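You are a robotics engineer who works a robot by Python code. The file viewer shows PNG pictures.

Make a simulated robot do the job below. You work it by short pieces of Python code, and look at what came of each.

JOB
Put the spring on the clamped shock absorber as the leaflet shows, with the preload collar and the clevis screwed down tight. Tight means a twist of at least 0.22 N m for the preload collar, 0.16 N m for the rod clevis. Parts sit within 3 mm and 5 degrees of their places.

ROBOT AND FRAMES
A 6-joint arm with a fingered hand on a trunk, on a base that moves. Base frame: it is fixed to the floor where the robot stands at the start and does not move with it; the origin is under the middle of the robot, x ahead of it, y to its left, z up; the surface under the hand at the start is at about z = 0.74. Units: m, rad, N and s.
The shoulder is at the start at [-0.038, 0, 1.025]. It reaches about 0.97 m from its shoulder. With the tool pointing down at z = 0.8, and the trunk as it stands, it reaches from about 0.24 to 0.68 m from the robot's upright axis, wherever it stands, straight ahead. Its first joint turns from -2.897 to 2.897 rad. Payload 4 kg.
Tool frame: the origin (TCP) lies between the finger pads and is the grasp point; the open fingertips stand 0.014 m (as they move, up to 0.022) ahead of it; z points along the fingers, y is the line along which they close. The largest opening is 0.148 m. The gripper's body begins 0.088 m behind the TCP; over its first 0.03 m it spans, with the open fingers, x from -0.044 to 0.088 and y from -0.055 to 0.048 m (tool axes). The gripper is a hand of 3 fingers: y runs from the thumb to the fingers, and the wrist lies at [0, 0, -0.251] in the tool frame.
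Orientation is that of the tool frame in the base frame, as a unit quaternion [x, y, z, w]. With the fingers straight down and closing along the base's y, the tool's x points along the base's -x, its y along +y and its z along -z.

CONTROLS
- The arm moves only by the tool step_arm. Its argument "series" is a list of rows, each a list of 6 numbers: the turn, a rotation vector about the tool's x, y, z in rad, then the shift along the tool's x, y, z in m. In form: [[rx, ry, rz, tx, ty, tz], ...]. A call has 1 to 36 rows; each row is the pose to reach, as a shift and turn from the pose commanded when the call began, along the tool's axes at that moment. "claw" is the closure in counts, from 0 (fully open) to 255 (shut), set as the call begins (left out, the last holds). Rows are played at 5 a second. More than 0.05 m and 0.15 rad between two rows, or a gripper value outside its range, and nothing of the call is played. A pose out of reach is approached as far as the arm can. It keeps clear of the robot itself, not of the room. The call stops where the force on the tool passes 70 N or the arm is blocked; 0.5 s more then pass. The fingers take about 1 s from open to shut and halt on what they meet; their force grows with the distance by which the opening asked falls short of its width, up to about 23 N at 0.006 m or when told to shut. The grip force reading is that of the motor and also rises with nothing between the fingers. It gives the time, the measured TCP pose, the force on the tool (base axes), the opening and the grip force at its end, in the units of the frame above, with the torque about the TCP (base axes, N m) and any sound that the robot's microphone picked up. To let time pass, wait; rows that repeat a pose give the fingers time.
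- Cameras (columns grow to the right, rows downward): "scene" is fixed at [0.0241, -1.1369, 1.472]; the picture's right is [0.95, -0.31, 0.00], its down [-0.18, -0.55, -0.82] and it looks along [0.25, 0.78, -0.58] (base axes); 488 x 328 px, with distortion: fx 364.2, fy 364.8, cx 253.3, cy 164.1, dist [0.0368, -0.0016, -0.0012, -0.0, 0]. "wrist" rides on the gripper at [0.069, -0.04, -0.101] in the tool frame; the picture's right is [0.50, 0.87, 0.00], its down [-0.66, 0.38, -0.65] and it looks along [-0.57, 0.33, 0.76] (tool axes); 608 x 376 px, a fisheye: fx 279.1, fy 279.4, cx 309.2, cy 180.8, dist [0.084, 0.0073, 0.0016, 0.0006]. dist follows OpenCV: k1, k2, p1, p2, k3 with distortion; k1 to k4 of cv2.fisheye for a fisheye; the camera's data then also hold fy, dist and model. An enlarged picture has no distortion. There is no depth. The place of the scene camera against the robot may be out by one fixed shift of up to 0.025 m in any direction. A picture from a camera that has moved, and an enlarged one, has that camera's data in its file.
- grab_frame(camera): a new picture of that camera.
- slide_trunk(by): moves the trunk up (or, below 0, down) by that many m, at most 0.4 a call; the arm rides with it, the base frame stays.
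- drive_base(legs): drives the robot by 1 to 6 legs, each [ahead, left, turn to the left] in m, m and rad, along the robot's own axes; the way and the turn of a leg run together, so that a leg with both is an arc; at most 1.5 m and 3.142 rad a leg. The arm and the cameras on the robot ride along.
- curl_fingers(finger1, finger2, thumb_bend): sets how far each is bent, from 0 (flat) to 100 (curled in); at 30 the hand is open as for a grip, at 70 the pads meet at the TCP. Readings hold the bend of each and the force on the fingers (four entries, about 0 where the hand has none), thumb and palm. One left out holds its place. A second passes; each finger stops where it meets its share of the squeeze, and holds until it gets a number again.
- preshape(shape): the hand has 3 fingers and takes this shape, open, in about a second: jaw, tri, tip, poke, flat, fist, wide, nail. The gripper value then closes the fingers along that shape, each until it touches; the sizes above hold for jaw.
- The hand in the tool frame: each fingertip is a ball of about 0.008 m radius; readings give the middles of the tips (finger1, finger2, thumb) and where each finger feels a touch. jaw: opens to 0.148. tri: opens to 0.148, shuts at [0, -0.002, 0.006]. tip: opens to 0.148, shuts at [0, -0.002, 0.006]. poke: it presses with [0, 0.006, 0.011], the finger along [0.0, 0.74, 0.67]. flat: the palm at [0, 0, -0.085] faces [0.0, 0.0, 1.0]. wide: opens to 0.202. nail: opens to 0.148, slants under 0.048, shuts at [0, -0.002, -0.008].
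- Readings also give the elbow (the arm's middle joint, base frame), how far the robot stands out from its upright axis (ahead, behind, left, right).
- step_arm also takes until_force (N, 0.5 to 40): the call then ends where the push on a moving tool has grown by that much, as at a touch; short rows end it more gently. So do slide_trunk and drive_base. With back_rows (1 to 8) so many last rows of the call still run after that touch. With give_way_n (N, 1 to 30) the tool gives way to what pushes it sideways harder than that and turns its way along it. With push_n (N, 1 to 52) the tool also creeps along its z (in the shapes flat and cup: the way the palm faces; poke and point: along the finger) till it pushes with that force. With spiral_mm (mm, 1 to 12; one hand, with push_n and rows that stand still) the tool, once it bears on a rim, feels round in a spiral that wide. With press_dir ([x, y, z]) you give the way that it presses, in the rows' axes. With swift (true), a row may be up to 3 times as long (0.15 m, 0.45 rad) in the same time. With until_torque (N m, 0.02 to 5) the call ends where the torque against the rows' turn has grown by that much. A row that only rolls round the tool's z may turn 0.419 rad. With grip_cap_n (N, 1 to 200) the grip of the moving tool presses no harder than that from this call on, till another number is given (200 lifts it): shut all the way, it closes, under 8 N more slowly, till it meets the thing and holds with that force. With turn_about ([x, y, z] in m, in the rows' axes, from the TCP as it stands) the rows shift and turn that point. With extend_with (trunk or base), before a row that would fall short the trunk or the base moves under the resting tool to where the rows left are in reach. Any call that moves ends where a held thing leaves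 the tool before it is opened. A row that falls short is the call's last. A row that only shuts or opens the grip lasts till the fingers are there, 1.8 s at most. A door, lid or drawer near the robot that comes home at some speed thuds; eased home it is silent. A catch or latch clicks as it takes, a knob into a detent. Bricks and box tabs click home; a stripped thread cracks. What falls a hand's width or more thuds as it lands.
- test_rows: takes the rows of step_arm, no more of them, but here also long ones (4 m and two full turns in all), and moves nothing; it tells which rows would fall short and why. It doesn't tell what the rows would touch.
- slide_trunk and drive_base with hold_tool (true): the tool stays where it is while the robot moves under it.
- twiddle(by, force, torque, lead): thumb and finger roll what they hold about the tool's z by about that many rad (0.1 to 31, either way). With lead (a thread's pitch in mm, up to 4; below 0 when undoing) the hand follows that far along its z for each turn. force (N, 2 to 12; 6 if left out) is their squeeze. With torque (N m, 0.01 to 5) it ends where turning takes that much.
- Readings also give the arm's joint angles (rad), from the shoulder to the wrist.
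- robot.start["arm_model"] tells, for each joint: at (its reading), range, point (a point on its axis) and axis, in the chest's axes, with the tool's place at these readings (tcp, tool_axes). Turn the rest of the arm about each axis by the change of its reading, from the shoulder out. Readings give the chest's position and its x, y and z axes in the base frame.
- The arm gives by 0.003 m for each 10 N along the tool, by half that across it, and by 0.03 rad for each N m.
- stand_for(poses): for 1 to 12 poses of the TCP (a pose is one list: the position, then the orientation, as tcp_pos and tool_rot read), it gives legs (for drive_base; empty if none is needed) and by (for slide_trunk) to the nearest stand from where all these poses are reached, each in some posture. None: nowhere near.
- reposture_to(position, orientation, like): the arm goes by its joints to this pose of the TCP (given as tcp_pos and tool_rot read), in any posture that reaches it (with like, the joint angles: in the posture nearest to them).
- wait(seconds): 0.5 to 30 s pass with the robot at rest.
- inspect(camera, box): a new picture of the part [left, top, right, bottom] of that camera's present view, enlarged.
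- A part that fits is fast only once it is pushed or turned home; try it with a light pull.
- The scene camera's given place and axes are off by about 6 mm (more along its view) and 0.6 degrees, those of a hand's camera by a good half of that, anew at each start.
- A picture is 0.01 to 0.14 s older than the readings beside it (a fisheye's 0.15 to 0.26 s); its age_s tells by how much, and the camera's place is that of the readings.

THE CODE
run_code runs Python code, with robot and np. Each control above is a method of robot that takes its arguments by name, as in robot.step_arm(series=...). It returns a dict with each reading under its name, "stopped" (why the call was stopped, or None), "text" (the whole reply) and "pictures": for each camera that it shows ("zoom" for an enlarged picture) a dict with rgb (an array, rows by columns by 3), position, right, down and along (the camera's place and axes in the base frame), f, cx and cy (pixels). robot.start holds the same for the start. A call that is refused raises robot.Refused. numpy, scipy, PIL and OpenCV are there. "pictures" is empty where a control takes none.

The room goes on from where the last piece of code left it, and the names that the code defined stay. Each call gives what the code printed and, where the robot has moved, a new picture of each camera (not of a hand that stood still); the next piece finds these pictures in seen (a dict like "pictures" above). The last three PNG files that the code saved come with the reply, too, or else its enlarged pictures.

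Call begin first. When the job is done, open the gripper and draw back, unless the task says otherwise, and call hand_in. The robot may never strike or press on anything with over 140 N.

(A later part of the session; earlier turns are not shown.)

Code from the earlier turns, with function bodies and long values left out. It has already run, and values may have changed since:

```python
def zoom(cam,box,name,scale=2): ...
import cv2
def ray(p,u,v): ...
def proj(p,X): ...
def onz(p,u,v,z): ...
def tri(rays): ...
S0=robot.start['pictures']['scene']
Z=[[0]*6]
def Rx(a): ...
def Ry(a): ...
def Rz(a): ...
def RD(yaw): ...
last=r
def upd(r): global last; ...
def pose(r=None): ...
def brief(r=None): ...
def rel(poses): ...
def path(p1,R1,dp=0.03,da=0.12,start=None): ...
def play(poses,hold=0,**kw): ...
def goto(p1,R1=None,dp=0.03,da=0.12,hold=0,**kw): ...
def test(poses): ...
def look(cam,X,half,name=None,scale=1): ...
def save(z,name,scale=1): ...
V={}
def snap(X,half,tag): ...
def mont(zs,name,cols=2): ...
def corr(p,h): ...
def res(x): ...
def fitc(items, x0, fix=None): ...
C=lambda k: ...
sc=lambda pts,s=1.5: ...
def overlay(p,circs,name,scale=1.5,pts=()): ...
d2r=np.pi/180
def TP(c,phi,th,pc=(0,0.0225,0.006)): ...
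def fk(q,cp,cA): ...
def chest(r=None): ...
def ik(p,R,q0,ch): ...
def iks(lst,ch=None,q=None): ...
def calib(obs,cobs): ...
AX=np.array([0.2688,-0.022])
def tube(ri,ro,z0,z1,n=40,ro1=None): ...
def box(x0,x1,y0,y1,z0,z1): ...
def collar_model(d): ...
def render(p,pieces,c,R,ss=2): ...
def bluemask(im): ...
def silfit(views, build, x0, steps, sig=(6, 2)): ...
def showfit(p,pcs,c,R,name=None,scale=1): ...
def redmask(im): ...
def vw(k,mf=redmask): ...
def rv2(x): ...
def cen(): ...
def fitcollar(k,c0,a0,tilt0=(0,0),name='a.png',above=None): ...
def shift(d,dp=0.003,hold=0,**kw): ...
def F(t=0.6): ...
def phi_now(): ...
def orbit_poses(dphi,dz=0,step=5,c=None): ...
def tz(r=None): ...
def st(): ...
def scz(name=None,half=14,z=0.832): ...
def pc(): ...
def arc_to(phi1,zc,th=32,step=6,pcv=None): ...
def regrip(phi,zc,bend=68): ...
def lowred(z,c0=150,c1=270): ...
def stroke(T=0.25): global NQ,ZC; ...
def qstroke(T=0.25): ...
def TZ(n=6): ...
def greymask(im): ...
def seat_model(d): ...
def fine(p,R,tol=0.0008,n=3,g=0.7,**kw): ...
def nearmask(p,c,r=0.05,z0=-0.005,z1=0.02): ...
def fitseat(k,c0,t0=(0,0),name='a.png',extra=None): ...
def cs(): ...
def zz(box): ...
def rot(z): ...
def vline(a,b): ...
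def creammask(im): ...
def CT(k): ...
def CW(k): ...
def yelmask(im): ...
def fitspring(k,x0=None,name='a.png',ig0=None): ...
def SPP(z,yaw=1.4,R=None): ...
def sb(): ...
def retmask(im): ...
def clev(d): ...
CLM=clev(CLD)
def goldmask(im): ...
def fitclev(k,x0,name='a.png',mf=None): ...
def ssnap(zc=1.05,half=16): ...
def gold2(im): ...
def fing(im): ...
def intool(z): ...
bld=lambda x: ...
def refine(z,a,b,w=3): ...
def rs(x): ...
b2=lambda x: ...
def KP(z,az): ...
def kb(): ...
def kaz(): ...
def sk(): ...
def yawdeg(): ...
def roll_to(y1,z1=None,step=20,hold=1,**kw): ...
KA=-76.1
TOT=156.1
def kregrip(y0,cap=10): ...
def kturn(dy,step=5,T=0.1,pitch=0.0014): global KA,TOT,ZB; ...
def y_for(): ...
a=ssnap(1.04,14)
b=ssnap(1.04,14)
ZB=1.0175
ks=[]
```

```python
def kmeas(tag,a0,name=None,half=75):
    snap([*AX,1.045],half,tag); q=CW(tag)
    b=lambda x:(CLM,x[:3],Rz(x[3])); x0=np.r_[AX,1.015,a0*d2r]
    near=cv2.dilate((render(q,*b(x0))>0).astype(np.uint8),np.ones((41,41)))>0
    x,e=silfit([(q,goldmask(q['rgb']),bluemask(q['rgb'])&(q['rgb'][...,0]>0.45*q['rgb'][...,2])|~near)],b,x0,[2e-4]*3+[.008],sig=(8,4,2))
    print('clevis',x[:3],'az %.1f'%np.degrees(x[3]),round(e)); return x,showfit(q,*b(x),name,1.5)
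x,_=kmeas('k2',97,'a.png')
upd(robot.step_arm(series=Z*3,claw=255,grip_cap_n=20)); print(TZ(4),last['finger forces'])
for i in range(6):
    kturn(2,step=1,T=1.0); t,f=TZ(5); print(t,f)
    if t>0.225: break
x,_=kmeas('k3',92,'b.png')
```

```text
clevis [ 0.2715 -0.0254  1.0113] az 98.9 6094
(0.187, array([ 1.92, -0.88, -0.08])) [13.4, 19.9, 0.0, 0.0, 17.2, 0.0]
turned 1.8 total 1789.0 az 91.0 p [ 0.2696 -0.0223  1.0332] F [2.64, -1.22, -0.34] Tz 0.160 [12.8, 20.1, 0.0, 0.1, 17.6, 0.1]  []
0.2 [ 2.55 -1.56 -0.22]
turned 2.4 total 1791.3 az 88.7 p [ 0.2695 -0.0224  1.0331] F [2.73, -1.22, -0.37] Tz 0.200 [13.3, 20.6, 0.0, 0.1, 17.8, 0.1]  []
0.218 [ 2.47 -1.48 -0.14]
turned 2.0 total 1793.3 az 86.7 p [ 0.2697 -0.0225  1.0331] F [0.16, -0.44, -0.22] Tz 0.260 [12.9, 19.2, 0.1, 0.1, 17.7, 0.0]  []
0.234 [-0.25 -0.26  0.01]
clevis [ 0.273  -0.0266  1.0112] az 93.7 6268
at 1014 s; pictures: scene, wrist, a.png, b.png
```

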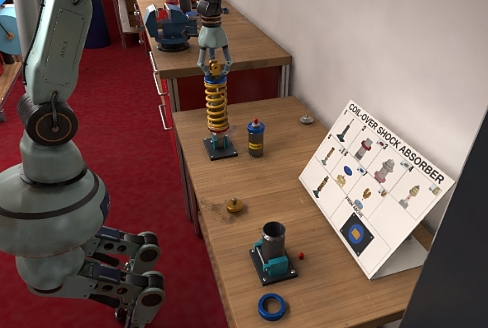

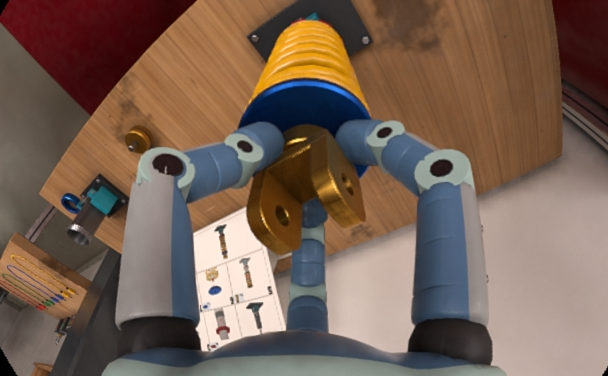

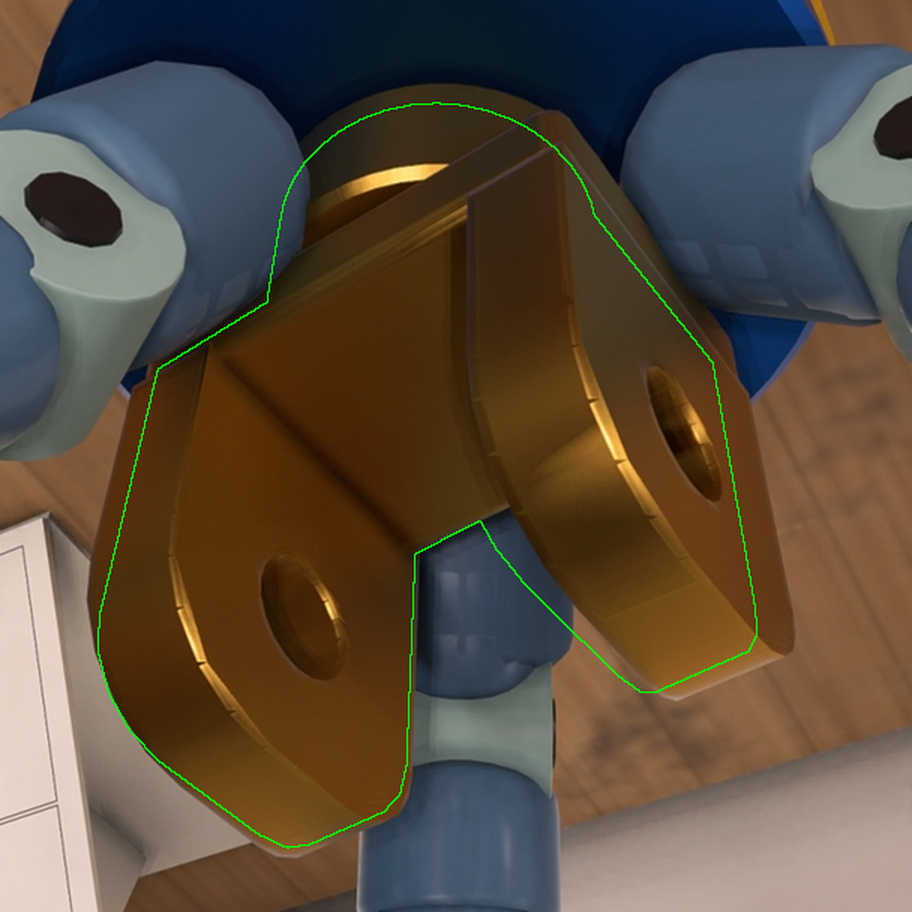

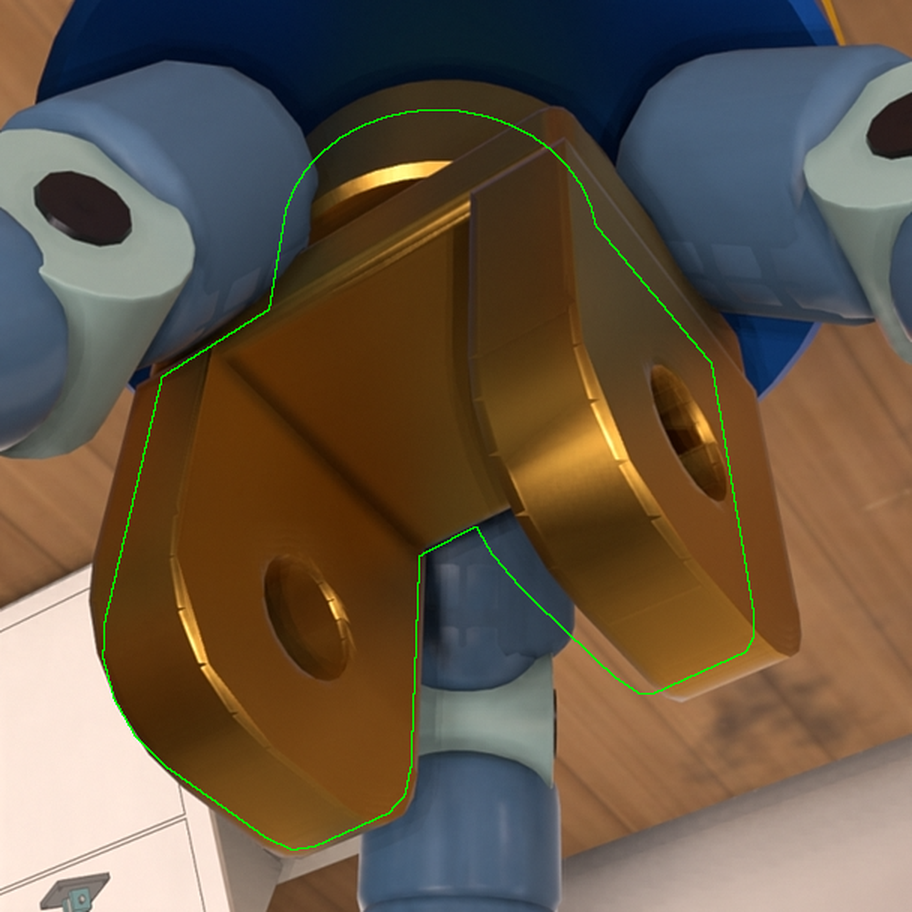

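```python
def eaz(k,a,b,s=1.5):
    q=CW(k); A=onz(q,a[0]/s,a[1]/s,1.04);B=onz(q,b[0]/s,b[1]/s,1.04); d=B-A; return round(np.degrees(np.arctan2(d[1],d[0]))%180,1)
print('k3',eaz('k3',(170,362),(540,110)),eaz('k3',(225,352),(465,205)),eaz('k3',(225,358),(415,545))+90,eaz('k3',(422,553),(508,512)))
print('k2',eaz('k2',(165,365),(538,113)),eaz('k2',(222,348),(465,207)),eaz('k2',(222,358),(410,545))+90)
print('plate',np.degrees(np.arctan2(0.0392+0.0831,0.2276-0.2278)),np.degrees(np.arctan2(0.0388+0.0831,0.3104-0.31)))
```

```text
k3 95.4 93.1 91.8 91.1
k2 101.2 97.7 97.6
plate 90.09369702115806 89.81199155415455
at 1014 s; pictures: none, as the robot has not moved
```

```python
kturn(3,step=1,T=1.0); print(TZ(8))
upd(robot.step_arm(series=[[0,0,-2.5*d2r,0,0,0]]*2)); print(TZ(2))
upd(robot.step_arm(series=Z*5,claw=100)); brief()
y=yawdeg(); goto([*AX,1.115],RD(y*d2r),dp=0.01); brief(); print(TZ(4))
goto([*AX,1.115],RD(2.09),da=0.12,hold=1)
snap([*AX,1.03],80,'k4'); save(V['k4'],'a.png',1.5)
z=look('scene',[*AX,1.035],16,'b.png',2)
```

```text
turned 2.8 total 1796.2 az 83.8 p [ 0.2696 -0.0226  1.0329] F [-0.09, -0.34, -0.15] Tz 0.290 [12.4, 19.4, 0.1, 0.0, 18.9, 0.1]  []
(0.28, array([ 0.06, -0.01,  0.08]))
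(0.111, array([0.25, 1.19, 0.01]))
t1024 p [ 0.2698 -0.0223  1.0334] z [-0.0034  0.0021 -1.    ] yaw 1.119 F [0.13, 0.49, -0.46] T [-0.01, -0.01, 0.0] w 0.0893 ff [0.0, 0.1, 0.1, 0.1, 0.0, 0.1] j [-0.34  0.17  0.    1.56 -0.06  1.24 -0.1 ]  
t1027 p [ 0.268  -0.0198  1.1152] z [ 0.0061 -0.0015 -1.    ] yaw 1.119 F [0.2, -0.4, 0.5] T [-0.01, -0.02, -0.01] w 0.0893 ff [0.0, 0.0, 0.0, 0.1, 0.0, 0.0] j [-0.36  0.13  0.    1.38 -0.07  1.45 -0.1 ]  
(-0.018, array([-0.02,  0.12, -0.05]))
at 1032 s; pictures: scene, wrist, a.png, b.png
```

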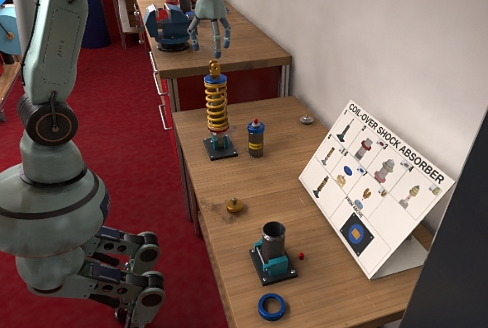

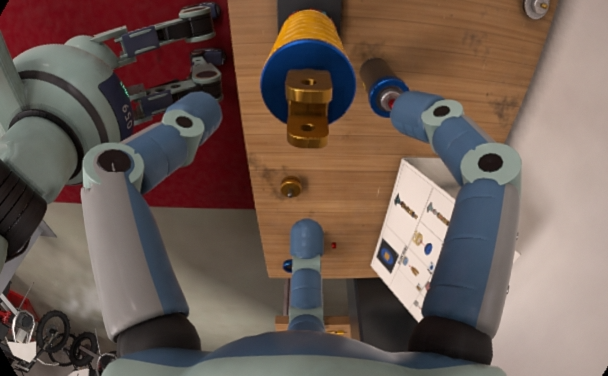

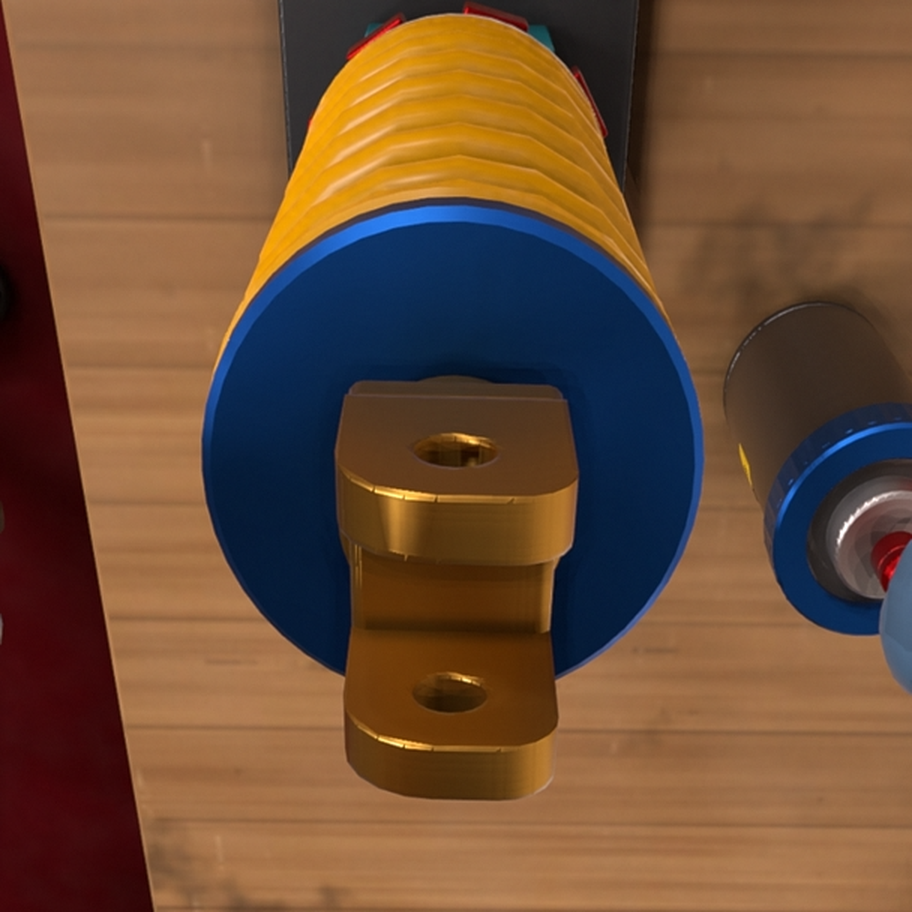

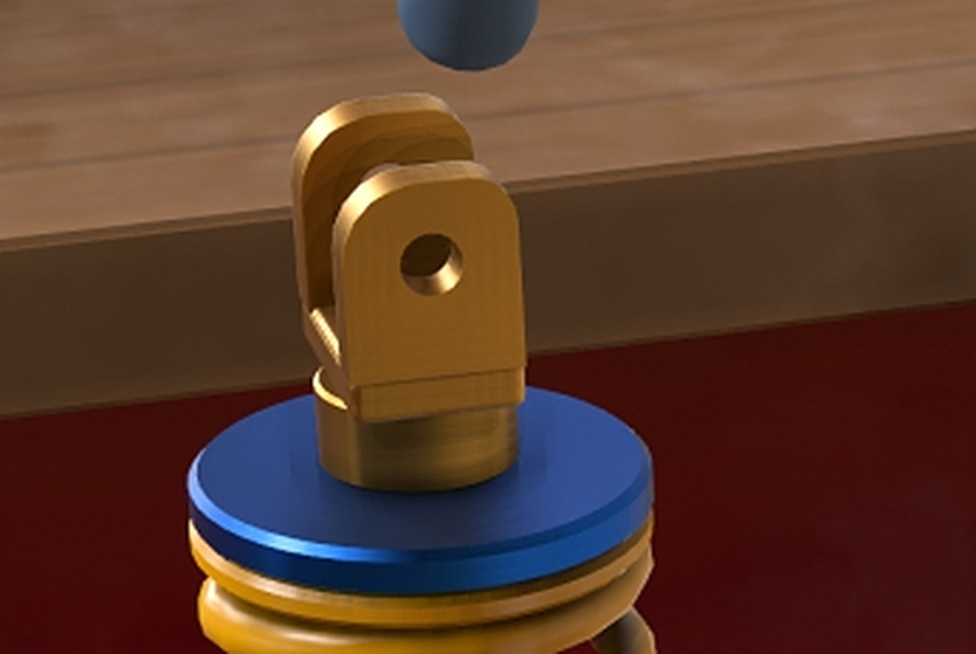

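```python
print('ear edges',eaz('k4',(345,395),(566,399)),eaz('k4',(352,628),(550,633)),'plate',eaz('k4',(278,0),(288,175)))
upd(robot.step_arm(series=Z*4,claw=0))
goto([0.16,-0.25,1.19],RD(1.2),dp=0.025); brief()
upd(robot.wait(seconds=2))
a=look('scene',[*AX,0.91],48,'a.png',2)
b=scz('b.png',18,0.855)
now=robot.grab_frame(camera='scene')['pictures']['scene']
im=np.hstack([S0['rgb'][60:,160:],now['rgb'][60:,160:]]); save(dict(rgb=im),'c.png',2)
```

```text
ear edges 179.3 178.7 plate 89.5
t1036 p [ 0.1576 -0.2479  1.1903] z [-0.0028 -0.0005 -1.    ] yaw 1.197 F [-0.6, 0.4, 0.6] T [-0.03, -0.03, 0.02] w 0.1481 ff [0.0, 0.0, 0.1, 0.0, 0.0, 0.0] j [ 0.26 -0.2   0.    1.57  0.05  1.59 -0.64]
at 1038 s; pictures: scene, wrist, a.png, b.png, c.png
```

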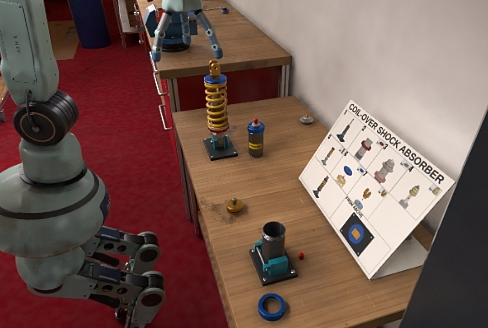

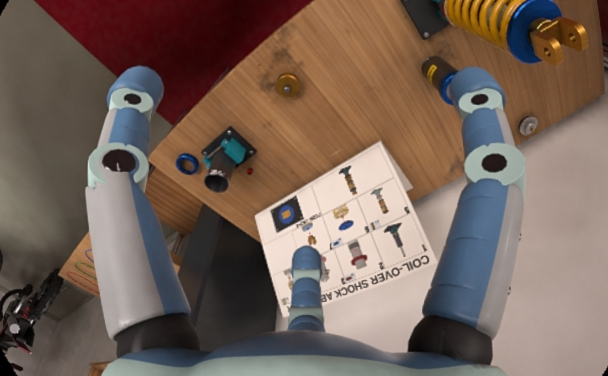

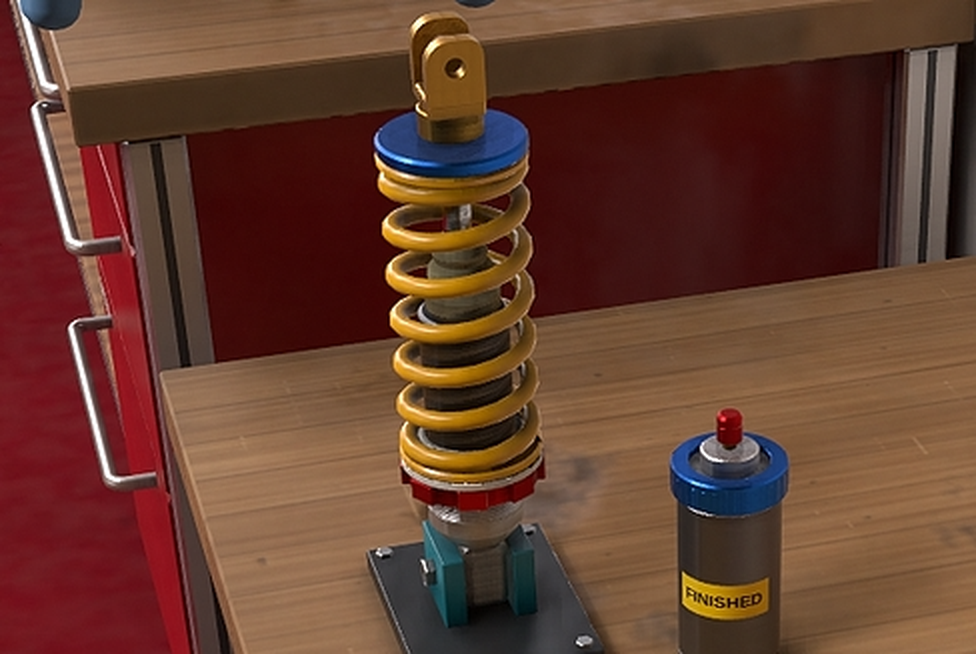

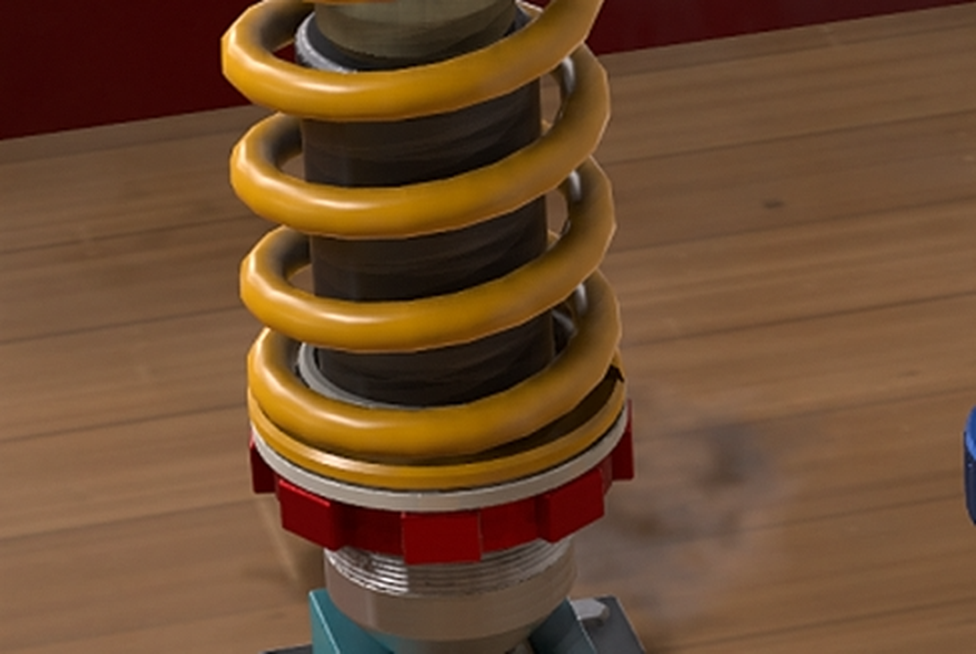

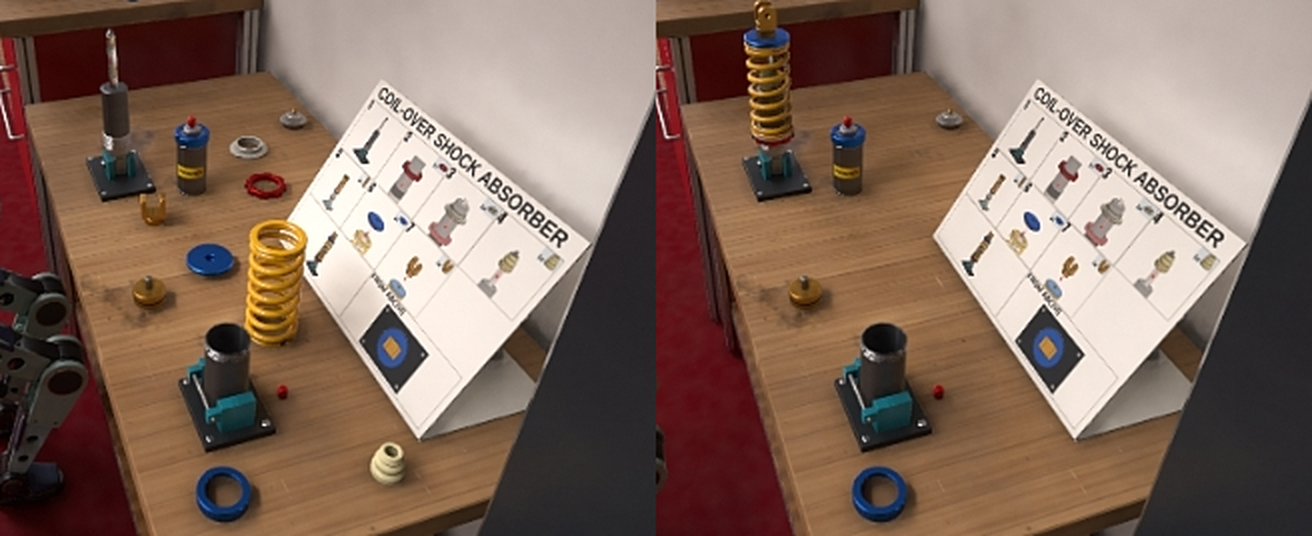

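Request:
hand_in()

```text
Handed in.
```

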